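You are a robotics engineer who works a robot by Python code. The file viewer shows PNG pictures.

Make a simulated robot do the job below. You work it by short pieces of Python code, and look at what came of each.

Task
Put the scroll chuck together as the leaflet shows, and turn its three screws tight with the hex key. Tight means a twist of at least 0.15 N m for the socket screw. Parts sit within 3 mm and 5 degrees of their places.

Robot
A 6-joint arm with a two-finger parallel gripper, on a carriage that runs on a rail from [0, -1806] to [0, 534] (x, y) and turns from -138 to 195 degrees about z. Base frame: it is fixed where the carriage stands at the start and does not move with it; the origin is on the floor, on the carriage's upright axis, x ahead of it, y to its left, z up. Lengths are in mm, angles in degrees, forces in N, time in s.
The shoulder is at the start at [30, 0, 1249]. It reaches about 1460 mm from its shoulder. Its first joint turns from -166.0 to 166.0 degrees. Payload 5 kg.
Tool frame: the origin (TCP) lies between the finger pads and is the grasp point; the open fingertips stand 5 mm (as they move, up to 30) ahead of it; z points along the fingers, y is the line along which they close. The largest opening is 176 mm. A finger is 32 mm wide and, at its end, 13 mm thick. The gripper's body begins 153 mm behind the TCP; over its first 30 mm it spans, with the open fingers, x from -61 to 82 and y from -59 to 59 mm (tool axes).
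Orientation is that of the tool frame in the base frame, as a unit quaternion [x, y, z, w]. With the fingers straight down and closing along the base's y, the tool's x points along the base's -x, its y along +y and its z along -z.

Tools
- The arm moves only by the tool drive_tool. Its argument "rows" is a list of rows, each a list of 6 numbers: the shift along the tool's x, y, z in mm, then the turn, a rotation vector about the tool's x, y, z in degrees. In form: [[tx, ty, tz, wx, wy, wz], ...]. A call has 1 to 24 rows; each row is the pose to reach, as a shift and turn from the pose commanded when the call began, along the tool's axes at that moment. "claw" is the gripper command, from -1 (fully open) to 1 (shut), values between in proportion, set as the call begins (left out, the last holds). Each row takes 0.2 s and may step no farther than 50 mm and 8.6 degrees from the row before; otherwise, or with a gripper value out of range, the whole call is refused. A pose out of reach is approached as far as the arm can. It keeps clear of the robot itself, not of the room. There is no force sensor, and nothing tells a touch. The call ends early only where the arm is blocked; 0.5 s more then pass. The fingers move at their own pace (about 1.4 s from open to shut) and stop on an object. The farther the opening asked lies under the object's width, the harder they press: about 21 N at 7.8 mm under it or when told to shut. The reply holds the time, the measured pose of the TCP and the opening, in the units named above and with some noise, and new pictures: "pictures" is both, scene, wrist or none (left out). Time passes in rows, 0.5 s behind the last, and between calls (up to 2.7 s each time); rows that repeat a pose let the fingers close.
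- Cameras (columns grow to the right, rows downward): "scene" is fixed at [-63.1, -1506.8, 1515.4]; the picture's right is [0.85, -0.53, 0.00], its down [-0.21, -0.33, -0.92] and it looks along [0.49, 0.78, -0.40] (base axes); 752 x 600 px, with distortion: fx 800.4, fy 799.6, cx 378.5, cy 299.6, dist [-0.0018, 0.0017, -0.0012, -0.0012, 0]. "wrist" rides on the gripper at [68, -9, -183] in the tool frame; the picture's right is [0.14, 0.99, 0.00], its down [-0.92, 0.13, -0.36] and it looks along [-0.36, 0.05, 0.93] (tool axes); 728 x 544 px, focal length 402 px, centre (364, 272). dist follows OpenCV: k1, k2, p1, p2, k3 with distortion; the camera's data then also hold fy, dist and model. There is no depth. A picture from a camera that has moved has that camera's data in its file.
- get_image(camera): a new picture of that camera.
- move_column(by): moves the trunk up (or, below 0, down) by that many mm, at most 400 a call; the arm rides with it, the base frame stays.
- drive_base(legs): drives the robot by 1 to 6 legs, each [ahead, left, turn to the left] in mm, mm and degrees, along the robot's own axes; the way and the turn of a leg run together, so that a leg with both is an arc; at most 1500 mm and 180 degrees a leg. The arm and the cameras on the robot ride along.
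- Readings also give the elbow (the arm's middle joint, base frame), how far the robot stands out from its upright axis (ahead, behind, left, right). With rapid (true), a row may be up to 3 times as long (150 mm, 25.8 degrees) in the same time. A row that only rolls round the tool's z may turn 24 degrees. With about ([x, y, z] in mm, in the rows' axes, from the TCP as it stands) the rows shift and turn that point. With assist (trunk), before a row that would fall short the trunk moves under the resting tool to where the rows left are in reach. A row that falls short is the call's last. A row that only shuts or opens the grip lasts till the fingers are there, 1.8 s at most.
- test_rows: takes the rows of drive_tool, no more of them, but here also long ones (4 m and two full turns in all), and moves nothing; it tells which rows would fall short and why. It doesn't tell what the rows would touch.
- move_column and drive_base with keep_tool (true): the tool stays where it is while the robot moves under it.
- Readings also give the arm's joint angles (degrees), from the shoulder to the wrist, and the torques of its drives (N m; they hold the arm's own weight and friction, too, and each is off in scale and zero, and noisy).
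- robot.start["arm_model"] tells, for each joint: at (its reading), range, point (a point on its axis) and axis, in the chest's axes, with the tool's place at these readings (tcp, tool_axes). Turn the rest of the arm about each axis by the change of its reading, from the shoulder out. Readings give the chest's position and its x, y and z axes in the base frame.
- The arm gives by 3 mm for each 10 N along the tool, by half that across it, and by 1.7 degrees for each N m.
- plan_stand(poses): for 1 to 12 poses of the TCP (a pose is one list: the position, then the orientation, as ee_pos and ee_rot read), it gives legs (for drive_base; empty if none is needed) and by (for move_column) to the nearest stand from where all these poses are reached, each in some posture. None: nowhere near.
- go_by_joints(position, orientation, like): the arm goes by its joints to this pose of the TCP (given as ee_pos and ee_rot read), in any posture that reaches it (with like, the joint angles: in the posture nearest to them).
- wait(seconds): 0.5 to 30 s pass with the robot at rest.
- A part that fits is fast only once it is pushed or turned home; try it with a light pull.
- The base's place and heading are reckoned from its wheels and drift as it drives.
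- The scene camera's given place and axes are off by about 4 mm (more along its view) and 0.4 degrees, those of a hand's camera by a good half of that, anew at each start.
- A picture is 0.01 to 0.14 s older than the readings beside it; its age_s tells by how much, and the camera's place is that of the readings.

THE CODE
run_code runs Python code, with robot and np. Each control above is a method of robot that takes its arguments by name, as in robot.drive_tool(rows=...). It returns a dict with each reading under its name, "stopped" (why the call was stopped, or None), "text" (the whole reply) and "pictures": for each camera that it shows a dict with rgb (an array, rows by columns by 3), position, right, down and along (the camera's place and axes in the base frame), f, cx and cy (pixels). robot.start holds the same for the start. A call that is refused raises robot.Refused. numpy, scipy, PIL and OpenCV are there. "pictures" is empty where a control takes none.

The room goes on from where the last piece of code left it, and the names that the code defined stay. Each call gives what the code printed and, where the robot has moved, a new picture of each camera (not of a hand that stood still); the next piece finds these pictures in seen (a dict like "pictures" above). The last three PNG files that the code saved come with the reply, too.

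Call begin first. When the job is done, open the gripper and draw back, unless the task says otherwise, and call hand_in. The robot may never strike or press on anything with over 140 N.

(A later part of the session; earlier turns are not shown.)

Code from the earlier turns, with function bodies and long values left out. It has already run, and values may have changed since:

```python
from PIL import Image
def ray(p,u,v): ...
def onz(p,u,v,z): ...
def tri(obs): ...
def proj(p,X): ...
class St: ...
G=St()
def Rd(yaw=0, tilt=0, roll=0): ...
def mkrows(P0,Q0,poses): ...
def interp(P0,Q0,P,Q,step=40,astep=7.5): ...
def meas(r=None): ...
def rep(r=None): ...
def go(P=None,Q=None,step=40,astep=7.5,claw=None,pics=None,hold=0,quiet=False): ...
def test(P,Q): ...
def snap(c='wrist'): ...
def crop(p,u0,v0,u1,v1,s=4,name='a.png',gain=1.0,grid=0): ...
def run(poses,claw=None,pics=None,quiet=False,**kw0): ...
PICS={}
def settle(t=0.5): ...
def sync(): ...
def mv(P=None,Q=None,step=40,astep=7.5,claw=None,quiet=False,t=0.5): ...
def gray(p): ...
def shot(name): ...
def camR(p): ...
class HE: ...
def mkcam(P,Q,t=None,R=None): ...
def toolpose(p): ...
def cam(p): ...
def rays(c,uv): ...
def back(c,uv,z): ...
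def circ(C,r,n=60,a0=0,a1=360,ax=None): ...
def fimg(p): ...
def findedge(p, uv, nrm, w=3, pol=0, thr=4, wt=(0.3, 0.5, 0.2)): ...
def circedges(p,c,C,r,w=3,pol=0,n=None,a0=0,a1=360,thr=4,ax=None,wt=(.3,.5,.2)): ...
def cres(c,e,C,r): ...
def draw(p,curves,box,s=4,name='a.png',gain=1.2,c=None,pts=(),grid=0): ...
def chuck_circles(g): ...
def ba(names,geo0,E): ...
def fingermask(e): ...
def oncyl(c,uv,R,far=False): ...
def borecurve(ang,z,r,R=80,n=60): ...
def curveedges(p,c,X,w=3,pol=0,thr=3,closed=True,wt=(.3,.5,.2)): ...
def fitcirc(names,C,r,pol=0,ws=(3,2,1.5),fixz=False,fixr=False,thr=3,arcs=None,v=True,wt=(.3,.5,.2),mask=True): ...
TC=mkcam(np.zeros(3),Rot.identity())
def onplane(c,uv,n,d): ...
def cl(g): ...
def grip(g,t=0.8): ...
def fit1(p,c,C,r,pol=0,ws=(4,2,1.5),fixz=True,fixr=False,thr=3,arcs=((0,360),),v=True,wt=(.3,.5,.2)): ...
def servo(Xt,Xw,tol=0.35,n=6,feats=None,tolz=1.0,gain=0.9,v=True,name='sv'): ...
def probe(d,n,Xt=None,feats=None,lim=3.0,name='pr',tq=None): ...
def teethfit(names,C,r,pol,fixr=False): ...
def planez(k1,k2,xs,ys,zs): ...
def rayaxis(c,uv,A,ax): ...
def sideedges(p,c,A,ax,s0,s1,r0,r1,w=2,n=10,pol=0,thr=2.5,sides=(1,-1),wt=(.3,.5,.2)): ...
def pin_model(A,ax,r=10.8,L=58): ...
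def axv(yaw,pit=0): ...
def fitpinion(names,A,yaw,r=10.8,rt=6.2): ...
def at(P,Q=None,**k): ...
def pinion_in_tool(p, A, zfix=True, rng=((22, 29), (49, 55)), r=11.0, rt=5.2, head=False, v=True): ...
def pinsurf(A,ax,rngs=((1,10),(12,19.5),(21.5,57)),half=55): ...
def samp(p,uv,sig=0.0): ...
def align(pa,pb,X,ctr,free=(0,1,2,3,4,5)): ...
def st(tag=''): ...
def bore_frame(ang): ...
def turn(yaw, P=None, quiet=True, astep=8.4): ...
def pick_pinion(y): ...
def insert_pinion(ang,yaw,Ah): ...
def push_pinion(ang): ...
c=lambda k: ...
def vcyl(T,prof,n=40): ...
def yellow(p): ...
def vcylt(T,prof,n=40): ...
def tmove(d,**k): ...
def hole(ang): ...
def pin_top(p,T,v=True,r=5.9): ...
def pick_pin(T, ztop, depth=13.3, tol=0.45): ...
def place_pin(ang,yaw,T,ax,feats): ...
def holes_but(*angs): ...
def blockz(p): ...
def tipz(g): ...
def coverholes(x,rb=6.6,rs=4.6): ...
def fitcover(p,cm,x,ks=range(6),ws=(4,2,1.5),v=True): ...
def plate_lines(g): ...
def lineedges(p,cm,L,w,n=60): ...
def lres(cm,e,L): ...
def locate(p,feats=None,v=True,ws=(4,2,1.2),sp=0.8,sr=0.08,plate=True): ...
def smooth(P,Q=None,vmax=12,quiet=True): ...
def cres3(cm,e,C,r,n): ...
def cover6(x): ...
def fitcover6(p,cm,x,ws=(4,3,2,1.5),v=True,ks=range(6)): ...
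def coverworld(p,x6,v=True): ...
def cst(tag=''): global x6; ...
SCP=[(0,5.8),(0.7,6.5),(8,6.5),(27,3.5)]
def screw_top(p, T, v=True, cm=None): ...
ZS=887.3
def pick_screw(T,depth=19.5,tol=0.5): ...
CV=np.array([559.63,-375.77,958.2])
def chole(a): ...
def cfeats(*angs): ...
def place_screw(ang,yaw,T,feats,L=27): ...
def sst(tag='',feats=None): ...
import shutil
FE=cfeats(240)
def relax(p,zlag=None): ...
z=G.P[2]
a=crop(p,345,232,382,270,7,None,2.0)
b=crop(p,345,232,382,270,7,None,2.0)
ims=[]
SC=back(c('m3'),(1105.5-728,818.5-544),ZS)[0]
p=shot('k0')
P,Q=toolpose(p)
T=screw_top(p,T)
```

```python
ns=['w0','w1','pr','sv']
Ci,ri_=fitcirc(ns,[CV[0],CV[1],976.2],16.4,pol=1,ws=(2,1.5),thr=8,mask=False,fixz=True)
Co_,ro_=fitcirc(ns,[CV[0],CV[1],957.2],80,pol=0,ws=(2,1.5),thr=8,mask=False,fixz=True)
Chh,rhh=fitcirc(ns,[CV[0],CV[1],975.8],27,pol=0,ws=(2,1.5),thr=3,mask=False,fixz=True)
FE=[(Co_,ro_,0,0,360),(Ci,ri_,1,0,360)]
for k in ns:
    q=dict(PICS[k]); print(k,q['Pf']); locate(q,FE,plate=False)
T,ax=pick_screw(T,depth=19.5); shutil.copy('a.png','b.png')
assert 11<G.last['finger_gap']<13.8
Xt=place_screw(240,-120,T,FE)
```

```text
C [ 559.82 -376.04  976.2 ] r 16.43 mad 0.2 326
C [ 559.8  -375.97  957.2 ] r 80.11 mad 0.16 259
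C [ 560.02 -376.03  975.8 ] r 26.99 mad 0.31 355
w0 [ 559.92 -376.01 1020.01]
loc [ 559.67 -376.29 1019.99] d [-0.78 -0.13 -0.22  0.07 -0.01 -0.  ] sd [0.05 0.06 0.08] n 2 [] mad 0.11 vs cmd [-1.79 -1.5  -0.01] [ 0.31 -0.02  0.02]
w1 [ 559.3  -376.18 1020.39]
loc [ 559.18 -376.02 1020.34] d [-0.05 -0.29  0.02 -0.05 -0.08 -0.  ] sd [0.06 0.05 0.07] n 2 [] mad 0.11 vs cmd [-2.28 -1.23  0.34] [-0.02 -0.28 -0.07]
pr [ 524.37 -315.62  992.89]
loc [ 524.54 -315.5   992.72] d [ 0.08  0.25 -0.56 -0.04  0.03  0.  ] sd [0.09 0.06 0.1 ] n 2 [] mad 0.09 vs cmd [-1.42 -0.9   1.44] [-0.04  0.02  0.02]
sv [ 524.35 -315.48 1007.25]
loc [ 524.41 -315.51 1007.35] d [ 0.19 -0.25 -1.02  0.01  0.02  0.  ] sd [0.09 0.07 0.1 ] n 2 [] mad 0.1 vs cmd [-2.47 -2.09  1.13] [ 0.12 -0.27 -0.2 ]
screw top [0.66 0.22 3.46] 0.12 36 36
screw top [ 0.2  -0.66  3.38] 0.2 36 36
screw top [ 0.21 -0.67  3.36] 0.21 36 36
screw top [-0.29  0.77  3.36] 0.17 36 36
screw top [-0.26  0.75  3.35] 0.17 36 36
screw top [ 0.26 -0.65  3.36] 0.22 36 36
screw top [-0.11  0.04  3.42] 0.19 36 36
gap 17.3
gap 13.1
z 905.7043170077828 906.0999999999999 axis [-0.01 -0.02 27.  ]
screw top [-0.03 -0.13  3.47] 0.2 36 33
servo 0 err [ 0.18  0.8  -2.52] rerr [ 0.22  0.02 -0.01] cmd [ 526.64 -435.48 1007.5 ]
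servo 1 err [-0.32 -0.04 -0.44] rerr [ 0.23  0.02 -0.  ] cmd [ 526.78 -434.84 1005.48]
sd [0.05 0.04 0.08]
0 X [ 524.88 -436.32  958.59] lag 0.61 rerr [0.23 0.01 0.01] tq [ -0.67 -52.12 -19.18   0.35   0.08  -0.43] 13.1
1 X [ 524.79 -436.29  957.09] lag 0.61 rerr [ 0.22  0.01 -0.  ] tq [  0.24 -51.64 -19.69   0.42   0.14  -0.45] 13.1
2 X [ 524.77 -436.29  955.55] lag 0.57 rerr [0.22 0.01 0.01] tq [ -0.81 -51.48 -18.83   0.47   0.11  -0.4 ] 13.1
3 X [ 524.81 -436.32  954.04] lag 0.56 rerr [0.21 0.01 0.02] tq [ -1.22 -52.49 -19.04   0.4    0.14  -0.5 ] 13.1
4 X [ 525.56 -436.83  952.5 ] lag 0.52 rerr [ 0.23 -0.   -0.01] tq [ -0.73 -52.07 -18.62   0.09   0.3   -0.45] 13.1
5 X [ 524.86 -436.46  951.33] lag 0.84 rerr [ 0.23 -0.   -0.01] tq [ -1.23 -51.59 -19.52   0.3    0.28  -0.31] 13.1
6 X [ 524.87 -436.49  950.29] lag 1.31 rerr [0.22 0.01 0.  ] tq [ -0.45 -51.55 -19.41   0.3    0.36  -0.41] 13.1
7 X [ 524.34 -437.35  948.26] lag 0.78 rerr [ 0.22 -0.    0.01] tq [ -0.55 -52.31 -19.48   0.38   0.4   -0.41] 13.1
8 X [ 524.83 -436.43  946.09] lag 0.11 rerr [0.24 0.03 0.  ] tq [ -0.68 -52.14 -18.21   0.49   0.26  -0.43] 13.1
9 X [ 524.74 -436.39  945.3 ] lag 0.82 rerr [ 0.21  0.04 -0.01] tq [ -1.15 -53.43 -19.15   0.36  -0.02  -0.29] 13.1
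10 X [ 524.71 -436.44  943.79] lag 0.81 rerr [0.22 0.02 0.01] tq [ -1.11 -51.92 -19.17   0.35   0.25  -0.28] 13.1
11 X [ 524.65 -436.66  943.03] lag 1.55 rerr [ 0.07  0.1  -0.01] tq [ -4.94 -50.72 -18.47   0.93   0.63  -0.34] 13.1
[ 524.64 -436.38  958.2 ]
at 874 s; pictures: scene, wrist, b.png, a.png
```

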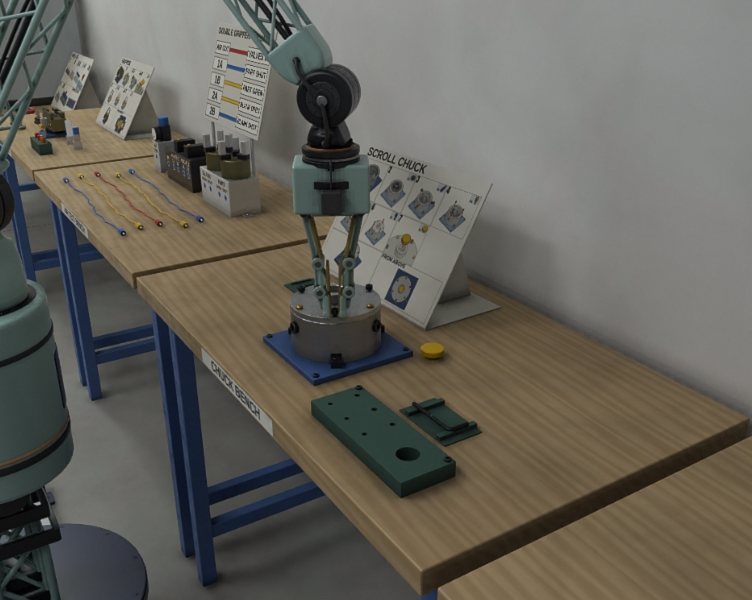

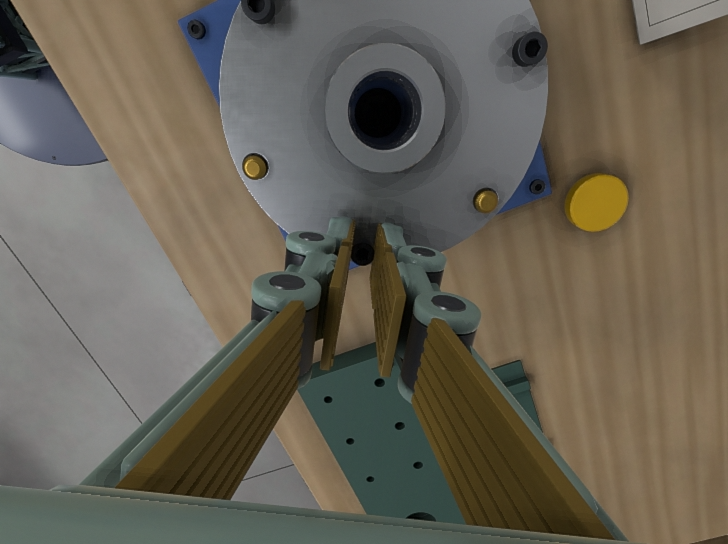

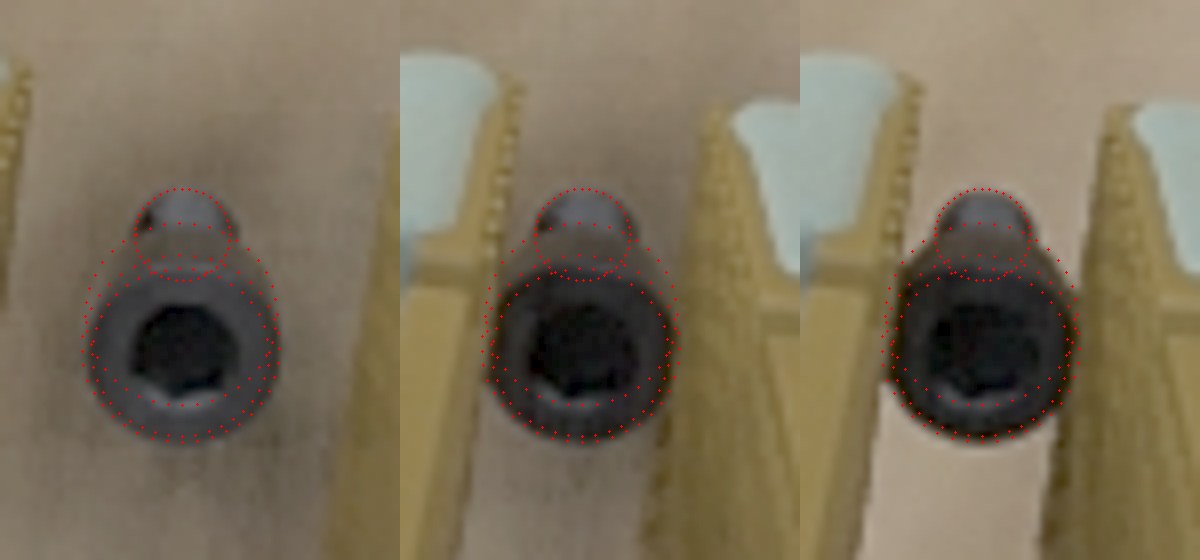

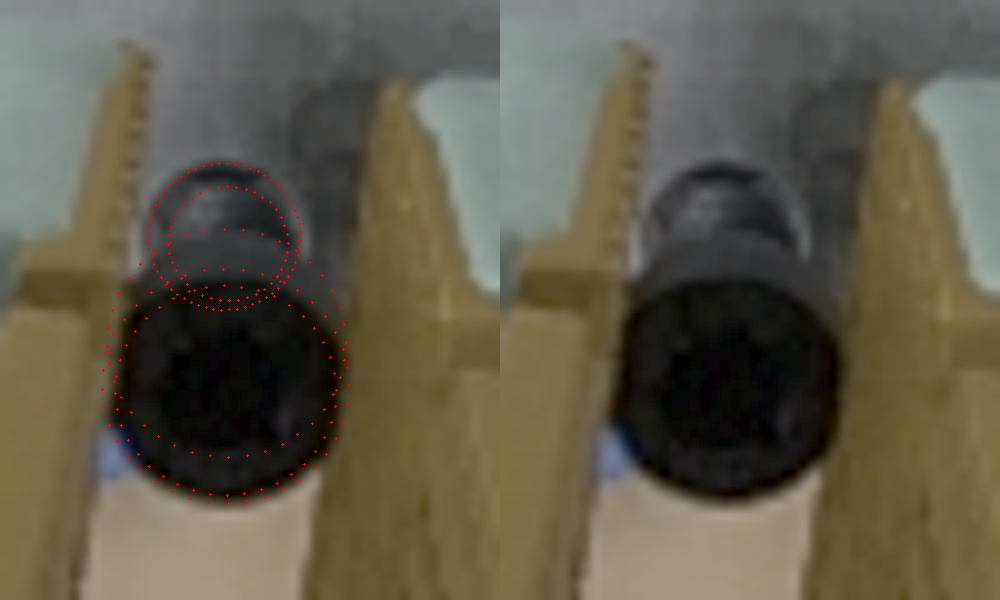

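```python
p=sst()
mv(G.P+[-0.3,-0.3,-0.8],quiet=True); sst()
turn(-165); sst(); turn(-208); sst(); print(G.last['joint angles'])
mv(G.P+[0,0,1.0],quiet=True); grip(22); turn(-60); p=sst('open')
P,Q=p['Pf'],p['Qf']; Tt=screw_top(p,Q.inv().apply(chole(240)+[0,0,11.5]-P))
grip(2,1.0); sst('shut'); mv(G.P+[0,0,-1.2],quiet=True)
for y in(-110,-160,-205): turn(y); sst()
z=G.P[2]
mv(G.P+[0,0,3.2],quiet=True); p=sst('pull')
mv([G.P[0],G.P[1],z+1.3],quiet=True); grip(24)
mv(G.P+[0,0,45],step=10,quiet=True)
```

```text
yaw -120 X [ 524.65 -436.66  943.03] P-cmd [-1.94 -1.9   1.55] sdz 0.07 rerr [ 0.07  0.1  -0.01] tq [ -4.94 -50.72 -18.47   0.93   0.63  -0.34] 13.1
 yaw -120 X [ 524.68 -436.63  943.04] P-cmd [-1.68 -1.66  2.36] sdz 0.07 rerr [0.18 0.03 0.06] tq [ -0.83 -51.02 -16.99   0.38   0.24  -0.45] 13.1
 yaw -165 X [ 524.74 -436.78  942.79] P-cmd [-1.46 -1.91  2.11] sdz 0.07 rerr [ 0.23  0.29 -0.22] tq [ -1.03 -50.31 -17.62   0.78   0.13  -0.48] 13.1
 yaw -208 X [ 524.74 -436.74  942.22] P-cmd [-1.62 -2.01  1.54] sdz 0.07 rerr [0.38 0.18 0.12] tq [ -1.05 -50.73 -17.49   0.42  -0.1   -0.4 ] 13.1
[41.4, 28.1, 0.0, 115.3, 0.0, 36.9, 166.4]
gap 21.5
open yaw -60 X [ 524.33 -436.65  942.65] P-cmd [-2.24 -1.7   0.97] sdz 0.07 rerr [ 0.33 -0.21 -0.14] tq [ -0.9  -51.78 -18.52   0.36   0.21  -0.33] 21.5
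screw top [-0.21  0.18  3.41] 0.25 26 36
gap 13.2
shut yaw -60 X [ 524.57 -436.53  942.57] P-cmd [-2.02 -1.58  0.89] sdz 0.07 rerr [ 0.33 -0.23 -0.13] tq [  0.11 -52.47 -18.2    0.15   0.43  -0.49] 13.2
 yaw -110 X [ 524.75 -436.59  942.58] P-cmd [-1.86 -1.52  2.1 ] sdz 0.07 rerr [ 0.08 -0.3   0.04] tq [ -0.08 -49.95 -17.36   0.27  -0.19  -0.36] 13.2
 yaw -160 X [ 524.92 -436.81  942.32] P-cmd [-1.55 -1.87  1.84] sdz 0.07 rerr [ 0.14 -0.06 -0.2 ] tq [ -1.17 -49.2  -17.08   0.4   -0.02  -0.49] 13.2
 yaw -205 X [ 524.9  -436.9   941.84] P-cmd [-1.7  -1.92  1.36] sdz 0.07 rerr [ 0.08 -0.13 -0.15] tq [ -0.26 -51.33 -17.71   0.26   0.04  -0.4 ] 13.2
pull yaw -205 X [ 524.9  -436.9   941.87] P-cmd [-1.67 -1.96 -1.81] sdz 0.07 rerr [ 0.11 -0.09  0.06] tq [ -0.52 -55.83 -20.51   0.34   0.2   -0.48] 13.2
gap 24.0
at 896 s; pictures: scene, wrist
```

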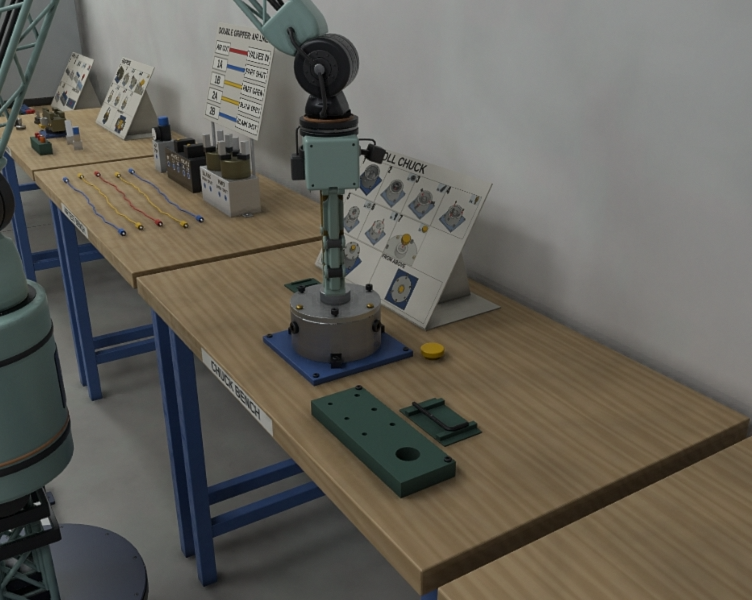

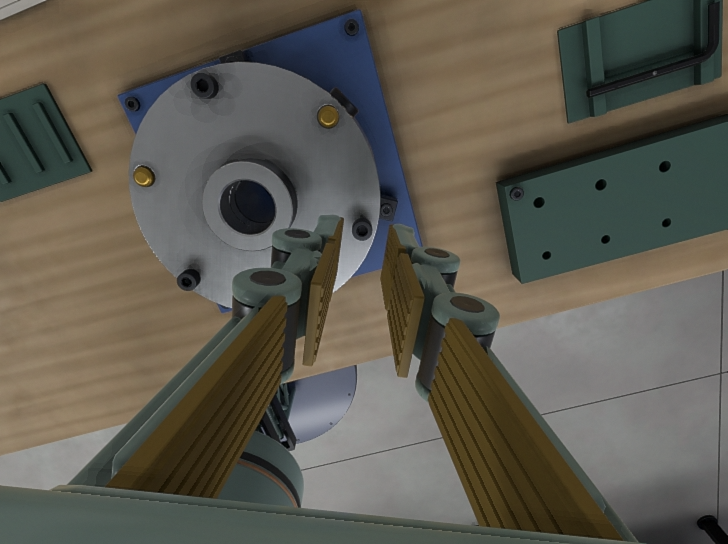

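```python
turn(-90,[520,-640,1020]); mv(claw=cl(60),quiet=True)
at([497,-700,925]); shot('bl0')
at([497,-640,930],Rd(-90,25)); shot('bl1')
at([554,-685,940],Rd(-90,0),quiet=True)
test(np.array([554,-700,910.]),Rd(-90,-45))
for uv in [(1158.5-728,244),(1231.5-728,255),(1174-728,172),(1251.5-728,183.5),(1328-728,194.5)]:
    X=back(c('m1'),uv,884.1)[0]; fitcirc(['m1','m2','bl0','y2','b4'],X,4,pol=1,mask=False,fixz=True,thr=6)
Image.fromarray(np.hstack([PICS['bl0']['rgb'],PICS['bl1']['rgb']])).save('a.png')
```

```text
t 902.3 pos [ 497.2 -700.2  922.6] err [-1.8 -1.1 -1.7] rerr [-0.    0.16 -0.08] gap 60.0 stop None
t 904.2 pos [ 498.2 -640.7  929.3] err [-0.8 -1.6  0. ] rerr [ 0.09 -0.06  0.1 ] gap 60.0 stop None
every row is in reach
C [ 483.51 -675.99  884.1 ] r 4.38 mad 0.35 90
C [ 483.54 -626.16  884.1 ] r 4.46 mad 0.3 80
C [ 435.28 -675.99  884.1 ] r 3.74 mad 0.37 89
C [ 435.42 -626.16  884.1 ] r 3.77 mad 0.35 74
C [ 435.46 -575.73  884.1 ] r 3.79 mad 0.19 42
at 906 s; pictures: scene, wrist, a.png
```

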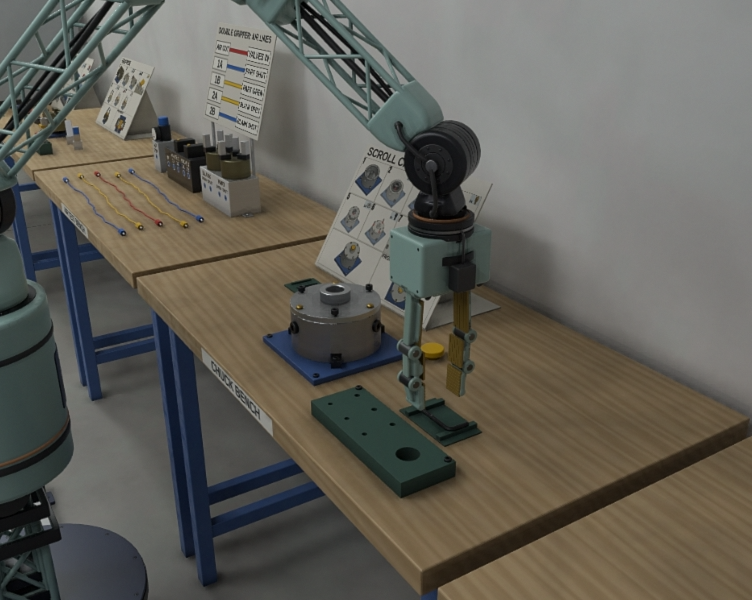

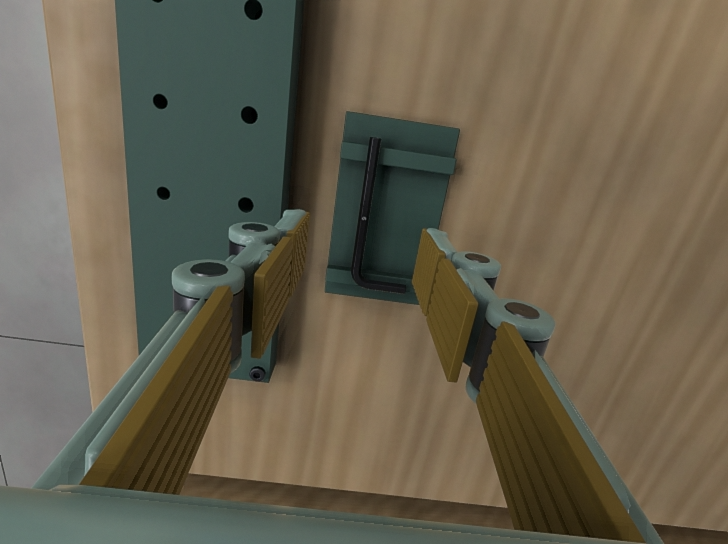

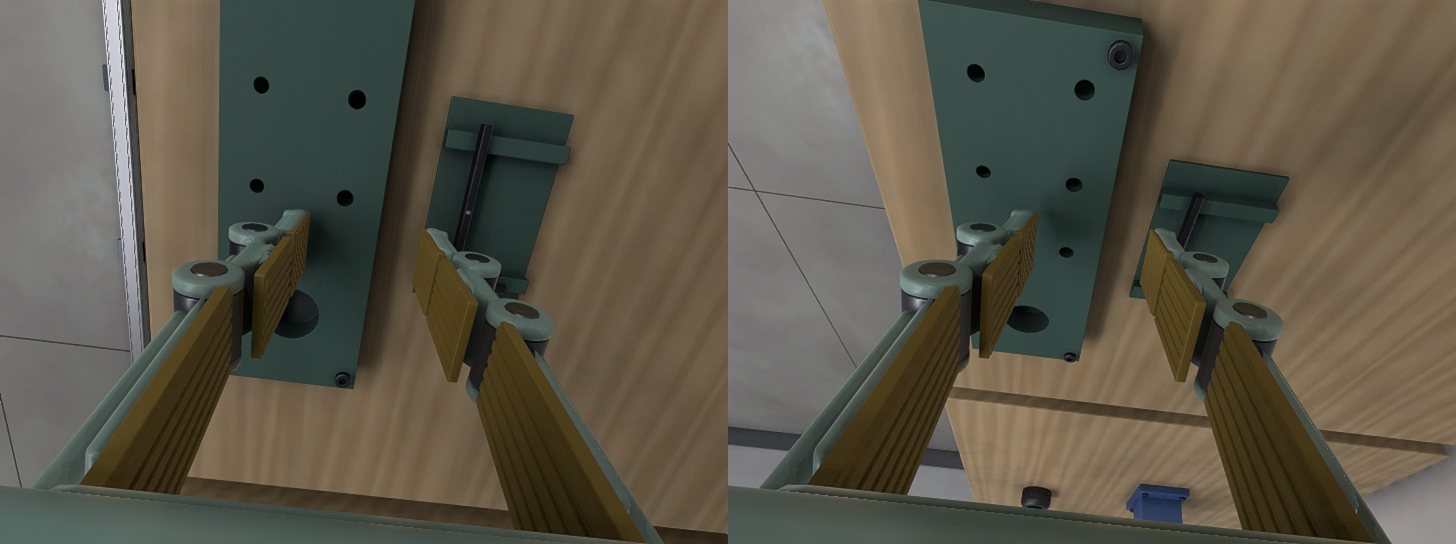

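```python
BF=[(np.array([x,y,884.1]),r,1,0,360) for x,r in((435.4,3.8),(483.5,4.45)) for y in(-676,-626,-576)]+[(np.array([459.45,-751.,884.1]),17,1,0,360)]
for k in('y0','y1','y2','bl0','bl1','m1','m2'): locate(PICS[k],BF,plate=False)
KE=tri([(c('y0'),455.5,236.5),(c('y1'),467.5,196.5),(c('y2'),356,147)]); KD=tri([(c('y0'),373,226.7),(c('y1'),380.3,187),(c('y2'),345,234)]); print(KE,KD)
mv(claw=cl(20),quiet=True)
at([553.8,-697.4,940],Rd(-90,-45),quiet=True)
at([553.8,-697.4,914],step=8)
print(G.last['joint angles'])
p=shot('ky0'); locate(p,BF,plate=False)
KL=np.array([[KD[0][0],y,873.8] for y in np.arange(-718,-628,2.)])
draw(p,[KL],(300,130,440,300),5,gain=1.7);
```

```text
loc [ 564.72 -680.35  913.52] d [ 0.3  -0.11 -0.63  0.01 -0.01  0.04] sd [0.04 0.06 0.14] n 5 [] mad 0.1 vs cmd [-2.28 -1.25 -0.78] [ 0.28  0.04 -0.02]
loc [ 564.65 -680.79  924.17] d [ 0.52  0.21 -1.24  0.01 -0.   -0.03] sd [0.1  0.07 0.21] n 3 [] mad 0.19 vs cmd [-2.35 -1.69 -0.13] [0.11 0.13 0.09]
loc [ 565.09 -680.12  913.46] d [ 0.51  0.03 -0.41 -0.03 -0.01 -0.07] sd [0.08 0.1  0.22] n 4 [] mad 0.09 vs cmd [-1.91 -1.02 -0.84] [0.01 0.09 0.04]
loc [ 496.84 -700.05  922.46] d [-0.23  0.55 -0.68  0.02  0.02 -0.03] sd [0.06 0.05 0.11] n 5 [] mad 0.1 vs cmd [-2.16 -0.95 -1.84] [ 0.01  0.13 -0.13]
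loc [ 497.08 -639.86  929.41] d [-0.19  0.21 -1.02 -0.    0.01 -0.01] sd [0.06 0.06 0.11] n 6 [] mad 0.12 vs cmd [-1.92 -0.76  0.11] [ 0.06 -0.05  0.05]
loc [ 477.26 -722.17  958.91] d [ 0.03 -0.   -0.59 -0.04 -0.05 -0.01] sd [0.1  0.09 0.13] n 6 [] mad 0.11 vs cmd [-2.74 -2.17 -1.09] [ 0.1  -0.05 -0.03]
loc [ 559.99 -700.19  959.33] d [-0.24  0.33 -0.76 -0.01  0.02 -0.02] sd [0.1  0.1  0.16] n 7 [] mad 0.07 vs cmd [-0.01 -0.19 -0.67] [ 0.11  0.06 -0.02]
(array([ 553.92, -628.34,  874.41]), [0.11, 0.57, 0.67]) (array([ 554.36, -675.84,  876.26]), [0.15, 0.14, 0.28])
t 911.4 pos [ 553.7 -697.4  913.1] err [-2.1 -0.9 -0.2] rerr [-0.03  0.04  0.11] gap 19.9 stop None
[60.6, 69.5, 0.0, 45.4, 20.9, 105.1, 27.3]
loc [ 554.26 -697.55  912.18] d [ 1.04 -0.3  -0.64 -0.07  0.03 -0.  ] sd [0.06 0.05 0.13] n 7 [] mad 0.1 vs cmd [-1.54 -1.05 -1.12] [-0.17  0.04  0.12]
at 911 s; pictures: scene, wrist, a.png
```

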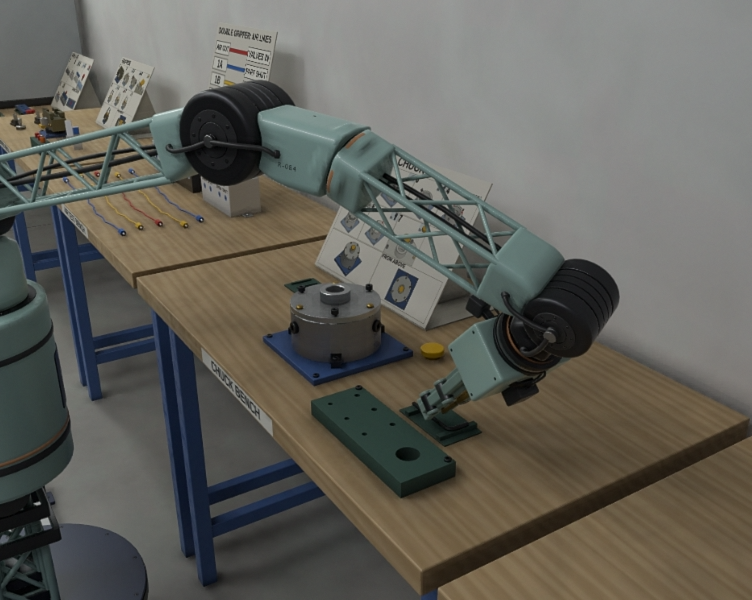

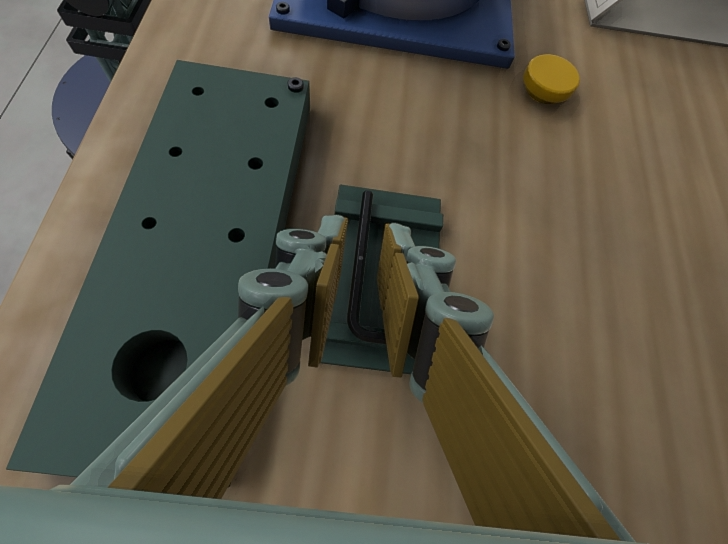

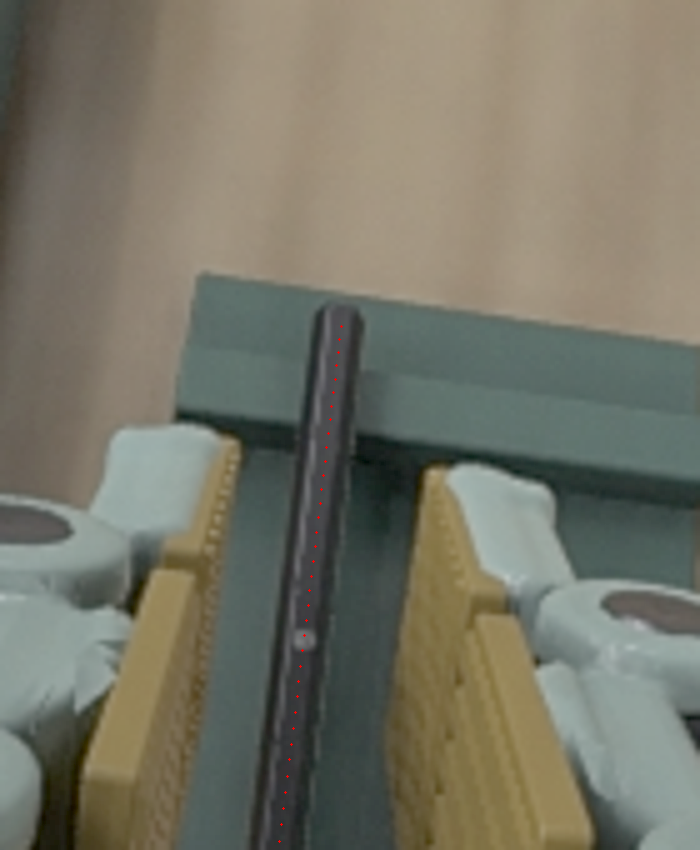

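```python
_loc=locate
def locate(p,feats=None,v=True,**k):
    if feats is BF: k['plate']=False
    return _loc(p,feats,v,**k)
mv(G.P+[0,0,-13],step=4,quiet=True)
servo(np.zeros(3),[554.15,-697.4,895.4],tol=0.7,tolz=0.6,n=6,gain=0.7,feats=BF)
p=st(); PK,QK=locate(p,BF); PICS['ky1']=p; PKc=G.P.copy()
grip(11,0.5); grip(-5,1.0)
p=shot('ky2'); PK,QK=locate(p,BF)
mv(G.P+[0,0,25],step=4)
p=shot('ky3'); locate(p,BF)
KLt=QK.inv().apply(KL-PK)
Image.fromarray(np.hstack([draw(PICS[k],[KLt],(325,180,415,370),5,None,gain=1.7,c=TC) for k in('ky1','ky2','ky3')])).save('a.png')
crop(snap('scene'),390,360,490,450,8,'b.png',1.5);
```

```text
servo 0 err [-0.04  0.31 -4.18] rerr [-0.16  0.    0.09] cmd [ 555.8 -696.5  900.3]
servo 1 err [-0.    0.31 -1.16] rerr [-0.15  0.    0.1 ] cmd [ 555.77 -696.28  897.5 ]
servo 2 err [-0.03  0.3  -1.18] rerr [-0.16  0.01  0.11] cmd [ 555.77 -696.07  896.69]
servo 3 err [-0.05  0.32 -0.11] rerr [-0.15  0.03  0.09] cmd [ 555.75 -695.86  895.87]
 P [ 554.12 -698.27  896.54] d [-1.63 -2.41  0.68] tq [ -0.68 -87.93 -20.86   1.17   3.34  -0.43] gap 19.9
loc [ 554.2  -697.71  895.51] d [ 0.08  0.56 -1.03 -0.03  0.05  0.02] sd [0.04 0.04 0.12] n 7 [] mad 0.1 vs cmd [-1.55 -1.86 -0.35] [-0.15  0.03  0.09]
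gap 11.0
gap 7.1
loc [ 554.2  -697.69  895.47] d [ 0.04  0.59 -1.02 -0.04  0.04  0.03] sd [0.04 0.04 0.12] n 7 [] mad 0.1 vs cmd [-1.55 -1.84 -0.4 ] [-0.16  0.02  0.1 ]
t 920.7 pos [ 555.7 -697.3  920.1] err [-0.05 -1.44 -0.77] rerr [-0.1  -0.03  0.07] gap 7.1 stop None
loc [ 554.16 -698.09  919.99] d [-0.85 -0.19 -0.54 -0.06  0.04 -0.01] sd [0.06 0.06 0.14] n 7 [] mad 0.09 vs cmd [-1.6  -2.23 -0.88] [-0.19  0.03  0.11]
at 921 s; pictures: scene, wrist, a.png, b.png
```

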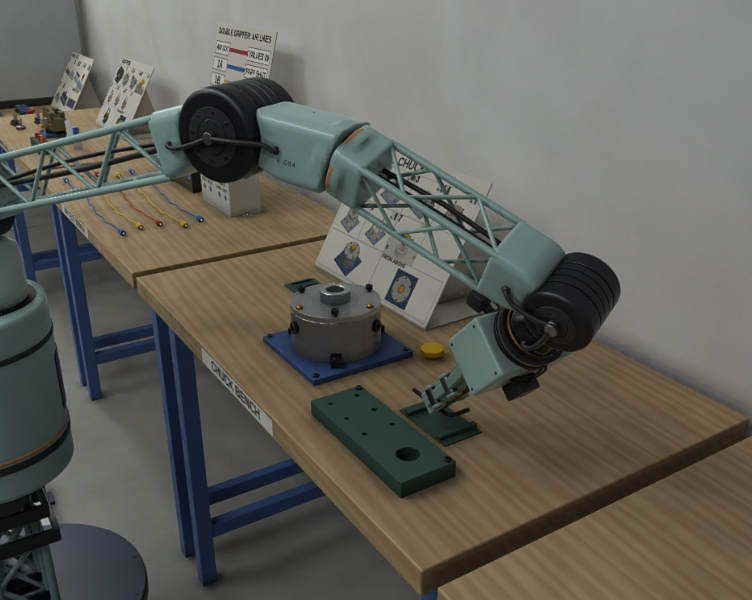

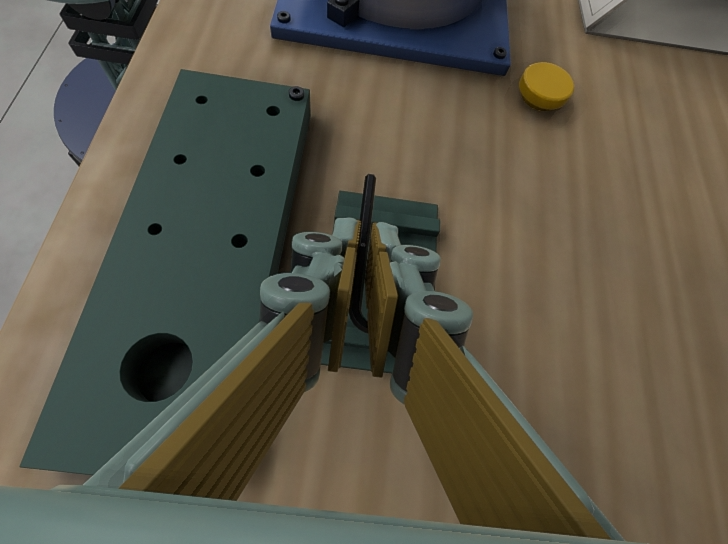

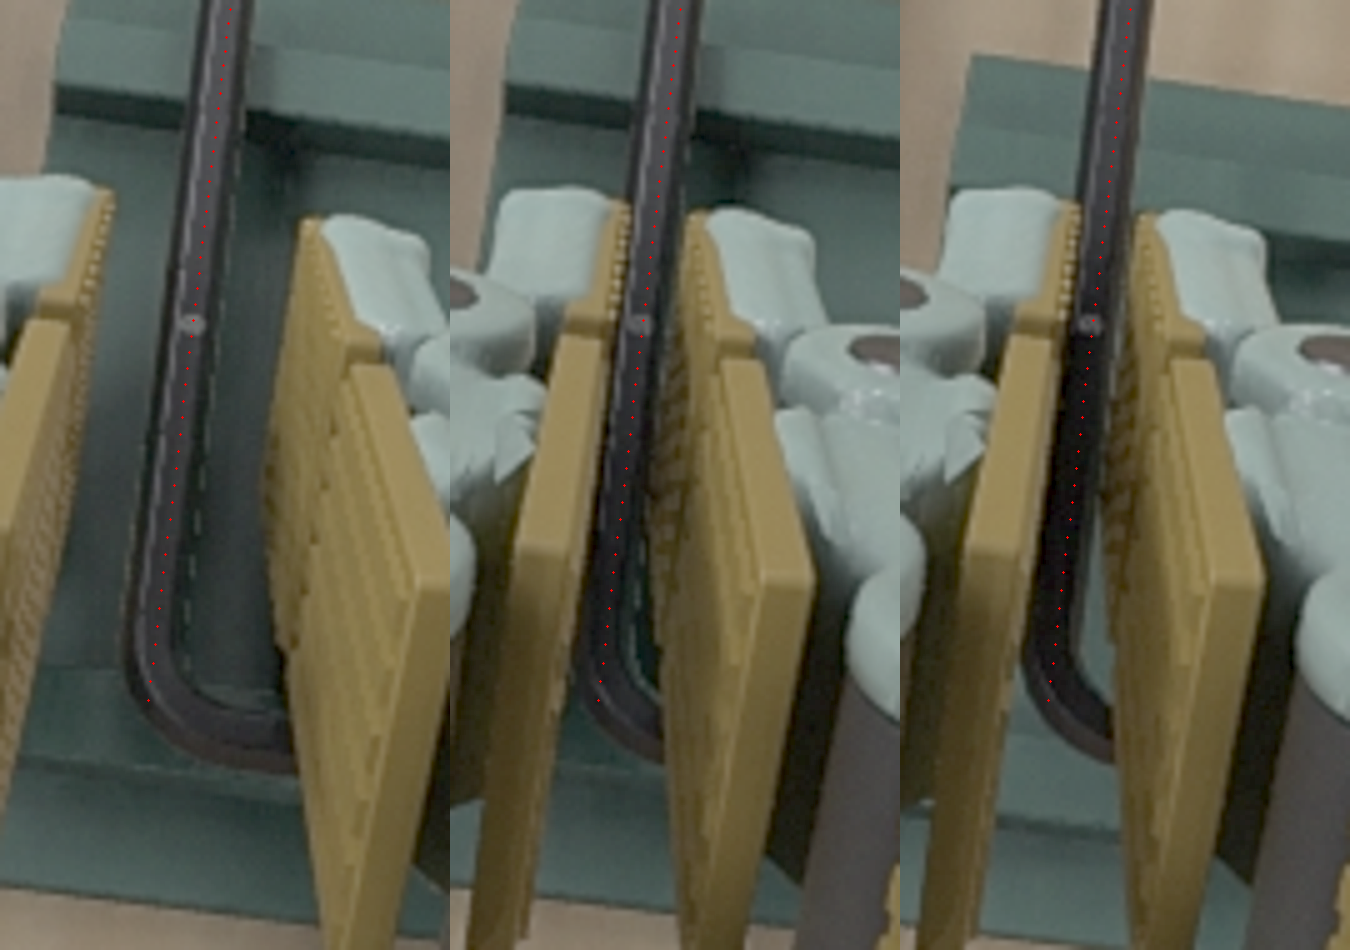

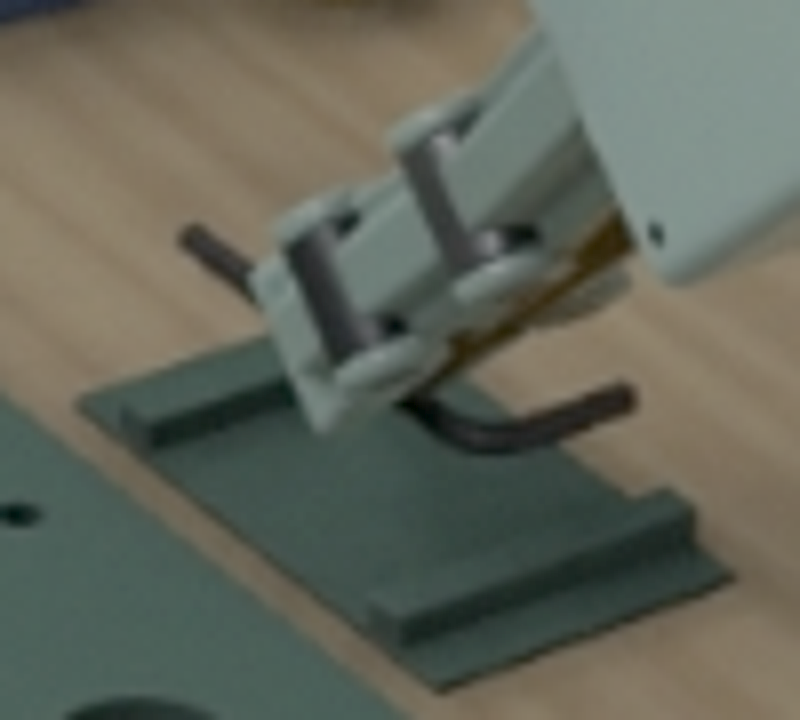

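```python
Ktip=QK.inv().apply(np.array([554.15,-628.4,873.3])-PK); Kax=QK.inv().apply([0,1,0.]); print(Ktip,Kax)
HB=np.array([483.5,-676,884.1]); Qp=Rd(-90,45)
Pp=HB+[0,0,15]-Qp.apply(Ktip); print(Pp)
mv(G.P+[0,0,90],step=20,quiet=True)
at([520,-680,1020],Rd(-90,0),quiet=True)
test(Pp+[0,0,30],Qp)
at(Pp+[0,0,30],Qp,astep=5); print(G.last['joint angles'])
at(Pp,step=8)
p=shot('ky4'); P,Q=locate(p,BF); print(P+Q.apply(Ktip),Q.apply(Kax))
draw(p,[KLt,circ(Ktip,3.3,ax=Kax)],(325,120,415,260),7,gain=1.7,c=TC);
```

```text
[33.5   0.07 64.58] [0.71 0.   0.71]
[ 483.43 -654.02  968.45]
every row is in reach
t 927.9 pos [ 483.9 -654.2  997.1] err [-1.53 -1.08 -0.65] rerr [-0.    0.16 -0.24] gap 7.1 stop None
[42.6, 32.4, 0.0, 123.6, -105.7, 32.9, 146.2]
t 929.7 pos [ 483.8 -654.5  968. ] err [-1.63 -1.38  0.25] rerr [-0.    0.16 -0.24] gap 7.1 stop None
loc [ 484.   -653.77  966.83] d [ 0.34 -0.08 -0.49  0.06  0.   -0.03] sd [0.09 0.12 0.15] n 5 [] mad 0.11 vs cmd [-1.43 -0.65 -0.92] [ 0.09  0.15 -0.24]
[ 483.79 -675.63  897.44] [-0.  0. -1.]
at 930 s; pictures: scene, wrist, a.png
```

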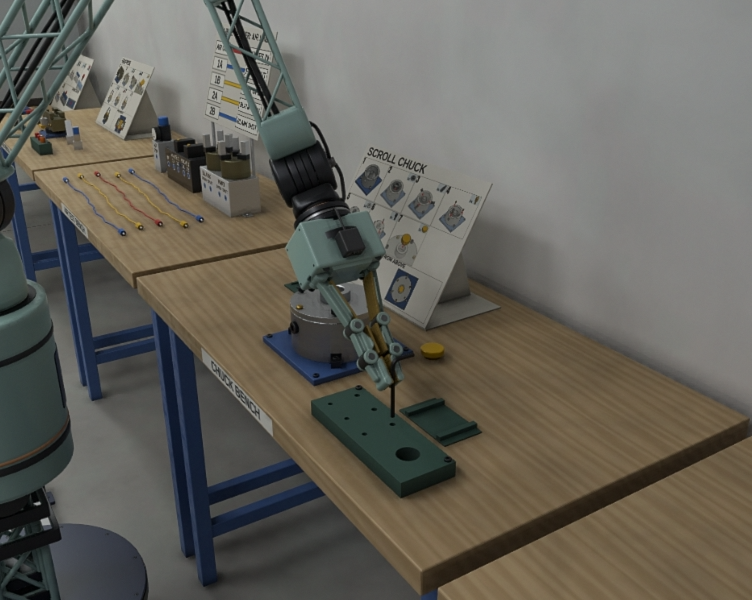

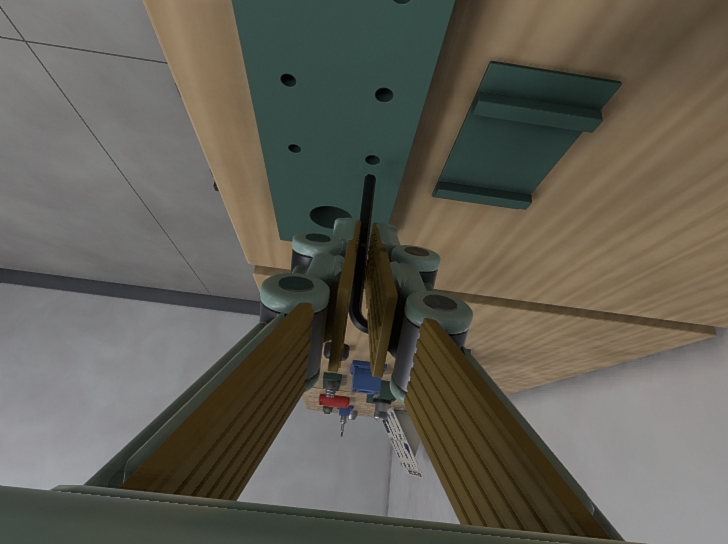

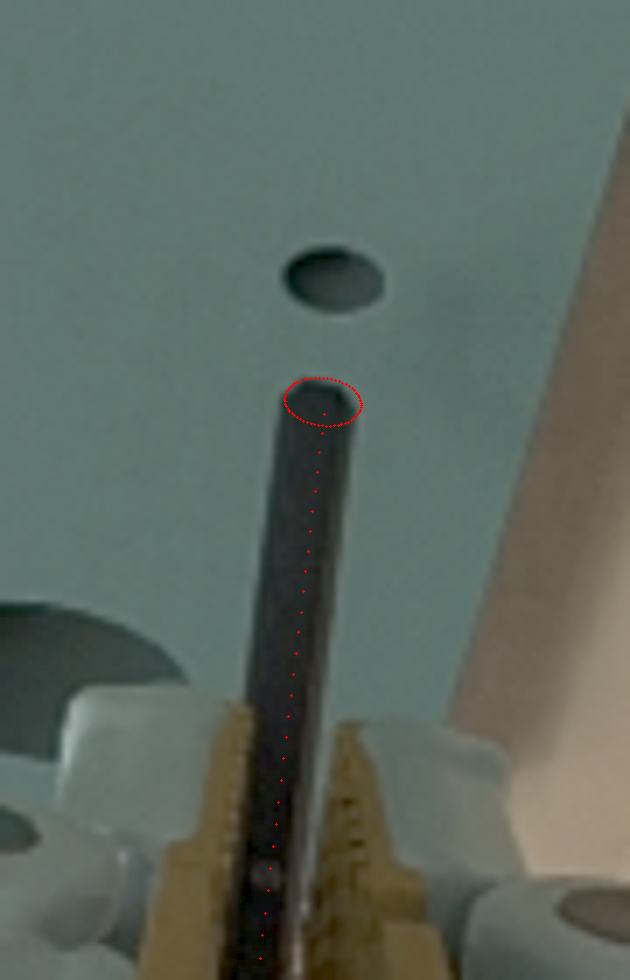

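```python
Ktip[1]=-0.35
mv(G.P+[0,0,-8],step=4,quiet=True)
BFk=BF; BF_=[f for f in BF if not(abs(f[0][0]-483.5)<1 and abs(f[0][1]+676)<1)]
def locate(p,feats=None,v=True,**k):
    if feats is BF or feats is BF_: k['plate']=False
    return _loc(p,feats,v,**k)
servo(Ktip,HB+[0,0,1.8],tol=0.45,tolz=1.0,n=10,gain=0.75,feats=BF_)
a=crop(PICS['sv'],345,140,400,210,8,None,1.7)
probe([0,0,-1.6],4,Ktip,feats=BF_,lim=1.5)
b=crop(PICS['pr'],345,140,400,210,8,None,1.7)
Image.fromarray(np.hstack([a,b])).save('a.png')
```

```text
servo 0 err [-0.67  0.49 -3.7 ] rerr [ 0.09  0.15 -0.25] cmd [ 485.43 -653.12  959.75]
servo 1 err [ 0.55 -0.41 -1.1 ] rerr [ 0.1   0.19 -0.22] cmd [ 484.93 -652.75  956.98]
servo 2 err [ 0.53 -0.5  -0.12] rerr [ 0.13  0.13 -0.23] cmd [ 485.34 -653.06  956.15]
servo 3 err [-0.35  0.09  0.05] rerr [ 0.12  0.13 -0.23] cmd [ 485.74 -653.43  956.15]
0 X [ 483.09 -676.24  884.21] lag -0.94 rerr [ 0.14  0.17 -0.23] tq [ -0.33 -57.52 -14.49  -0.16   3.33  -0.33] 7.1
1 X [ 483.04 -676.37  883.08] lag -0.48 rerr [ 0.1   0.13 -0.23] tq [ -1.01 -56.98 -14.62  -0.05   3.68  -0.33] 7.1
2 X [ 483.87 -676.86  881.95] lag 0.0 rerr [ 0.14  0.16 -0.24] tq [ -1.48 -56.63 -14.87  -0.11   3.54  -0.32] 7.1
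3 X [ 483.91 -676.8   880.42] lag 0.08 rerr [ 0.14  0.1  -0.18] tq [ -0.38 -57.28 -14.27  -0.22   3.31  -0.45] 7.1
at 938 s; pictures: scene, wrist, a.png
```

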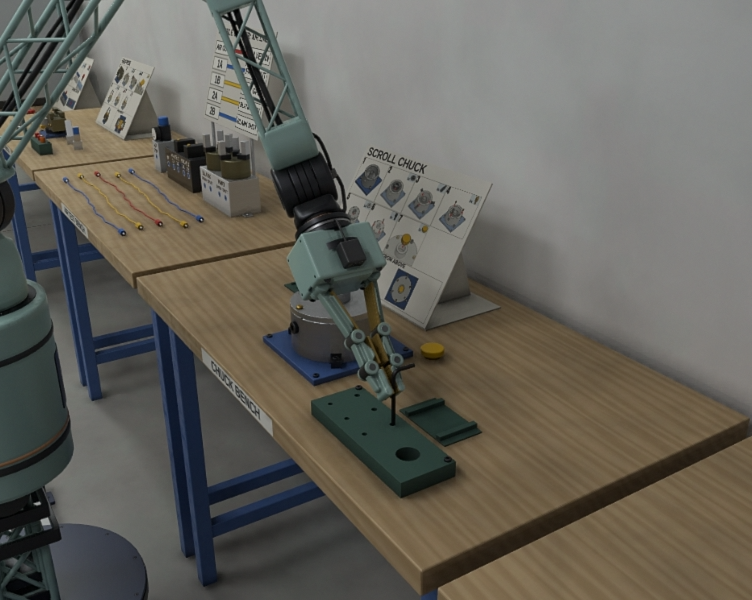

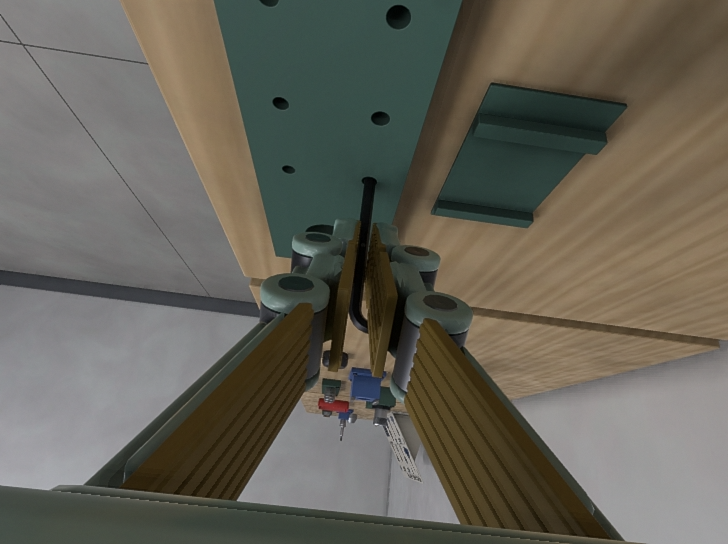

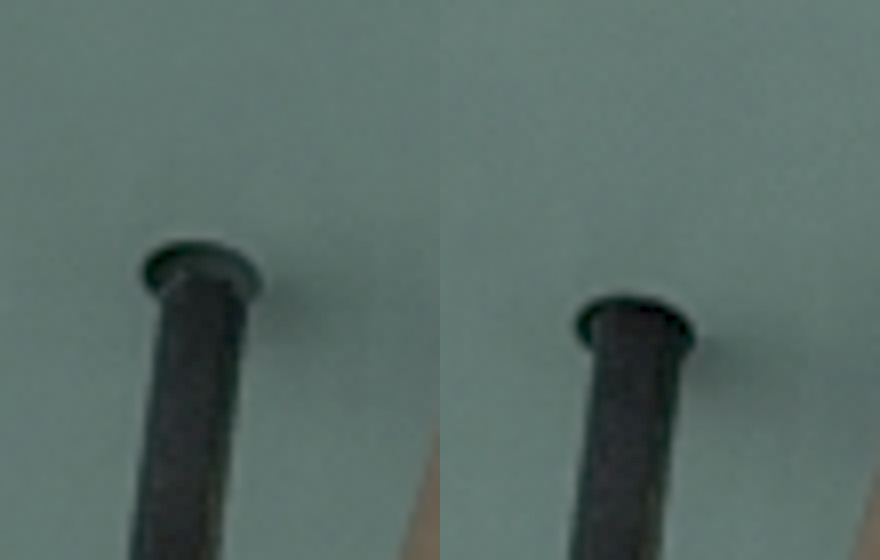

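```python
mv(G.P+[-0.2,0.4,0],quiet=True)
probe([0,0,-1.8],12,Ktip,feats=BF_,lim=1.4)
```

```text
0 X [ 483.1  -676.27  878.75] lag 0.18 rerr [ 0.08  0.12 -0.22] tq [ -0.25 -57.25 -13.32  -0.14   3.24  -0.41] 7.1
1 X [ 483.94 -676.73  876.74] lag -0.02 rerr [ 0.11  0.14 -0.19] tq [ -1.01 -57.59 -14.21  -0.24   3.54  -0.36] 7.1
2 X [ 483.87 -676.78  874.67] lag -0.31 rerr [ 0.05  0.13 -0.23] tq [ -0.76 -57.76 -14.67  -0.01   3.34  -0.4 ] 7.1
3 X [ 483.91 -676.63  872.69] lag -0.47 rerr [ 0.11  0.09 -0.19] tq [ -1.13 -58.23 -14.93  -0.12   3.72  -0.21] 7.1
4 X [ 483.88 -676.73  871.04] lag -0.35 rerr [ 0.01  0.11 -0.2 ] tq [  0.38 -57.51 -12.85   0.22   3.58  -0.39] 7.1
5 X [ 483.45 -676.43  869.41] lag -0.18 rerr [ 0.03  0.09 -0.18] tq [ -0.9  -58.15 -13.49  -0.02   3.46  -0.4 ] 7.1
6 X [ 483.43 -676.29  867.72] lag -0.07 rerr [ 0.02  0.09 -0.16] tq [ -0.97 -58.29 -13.56  -0.15   3.36  -0.3 ] 7.1
7 X [ 483.42 -676.34  865.69] lag -0.29 rerr [ 0.05  0.09 -0.19] tq [ -0.83 -57.85 -14.47   0.1    3.46  -0.44] 7.1
8 X [ 483.45 -676.37  863.67] lag -0.51 rerr [ 0.05  0.07 -0.18] tq [ -1.08 -57.55 -14.87   0.12   3.39  -0.36] 7.1
9 X [ 483.47 -676.46  863.52] lag 1.08 rerr [-0.09  0.11 -0.2 ] tq [ -1.33 -56.06 -11.54   0.04   2.68  -0.36] 7.1
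contact
at 949 s; pictures: scene, wrist
```

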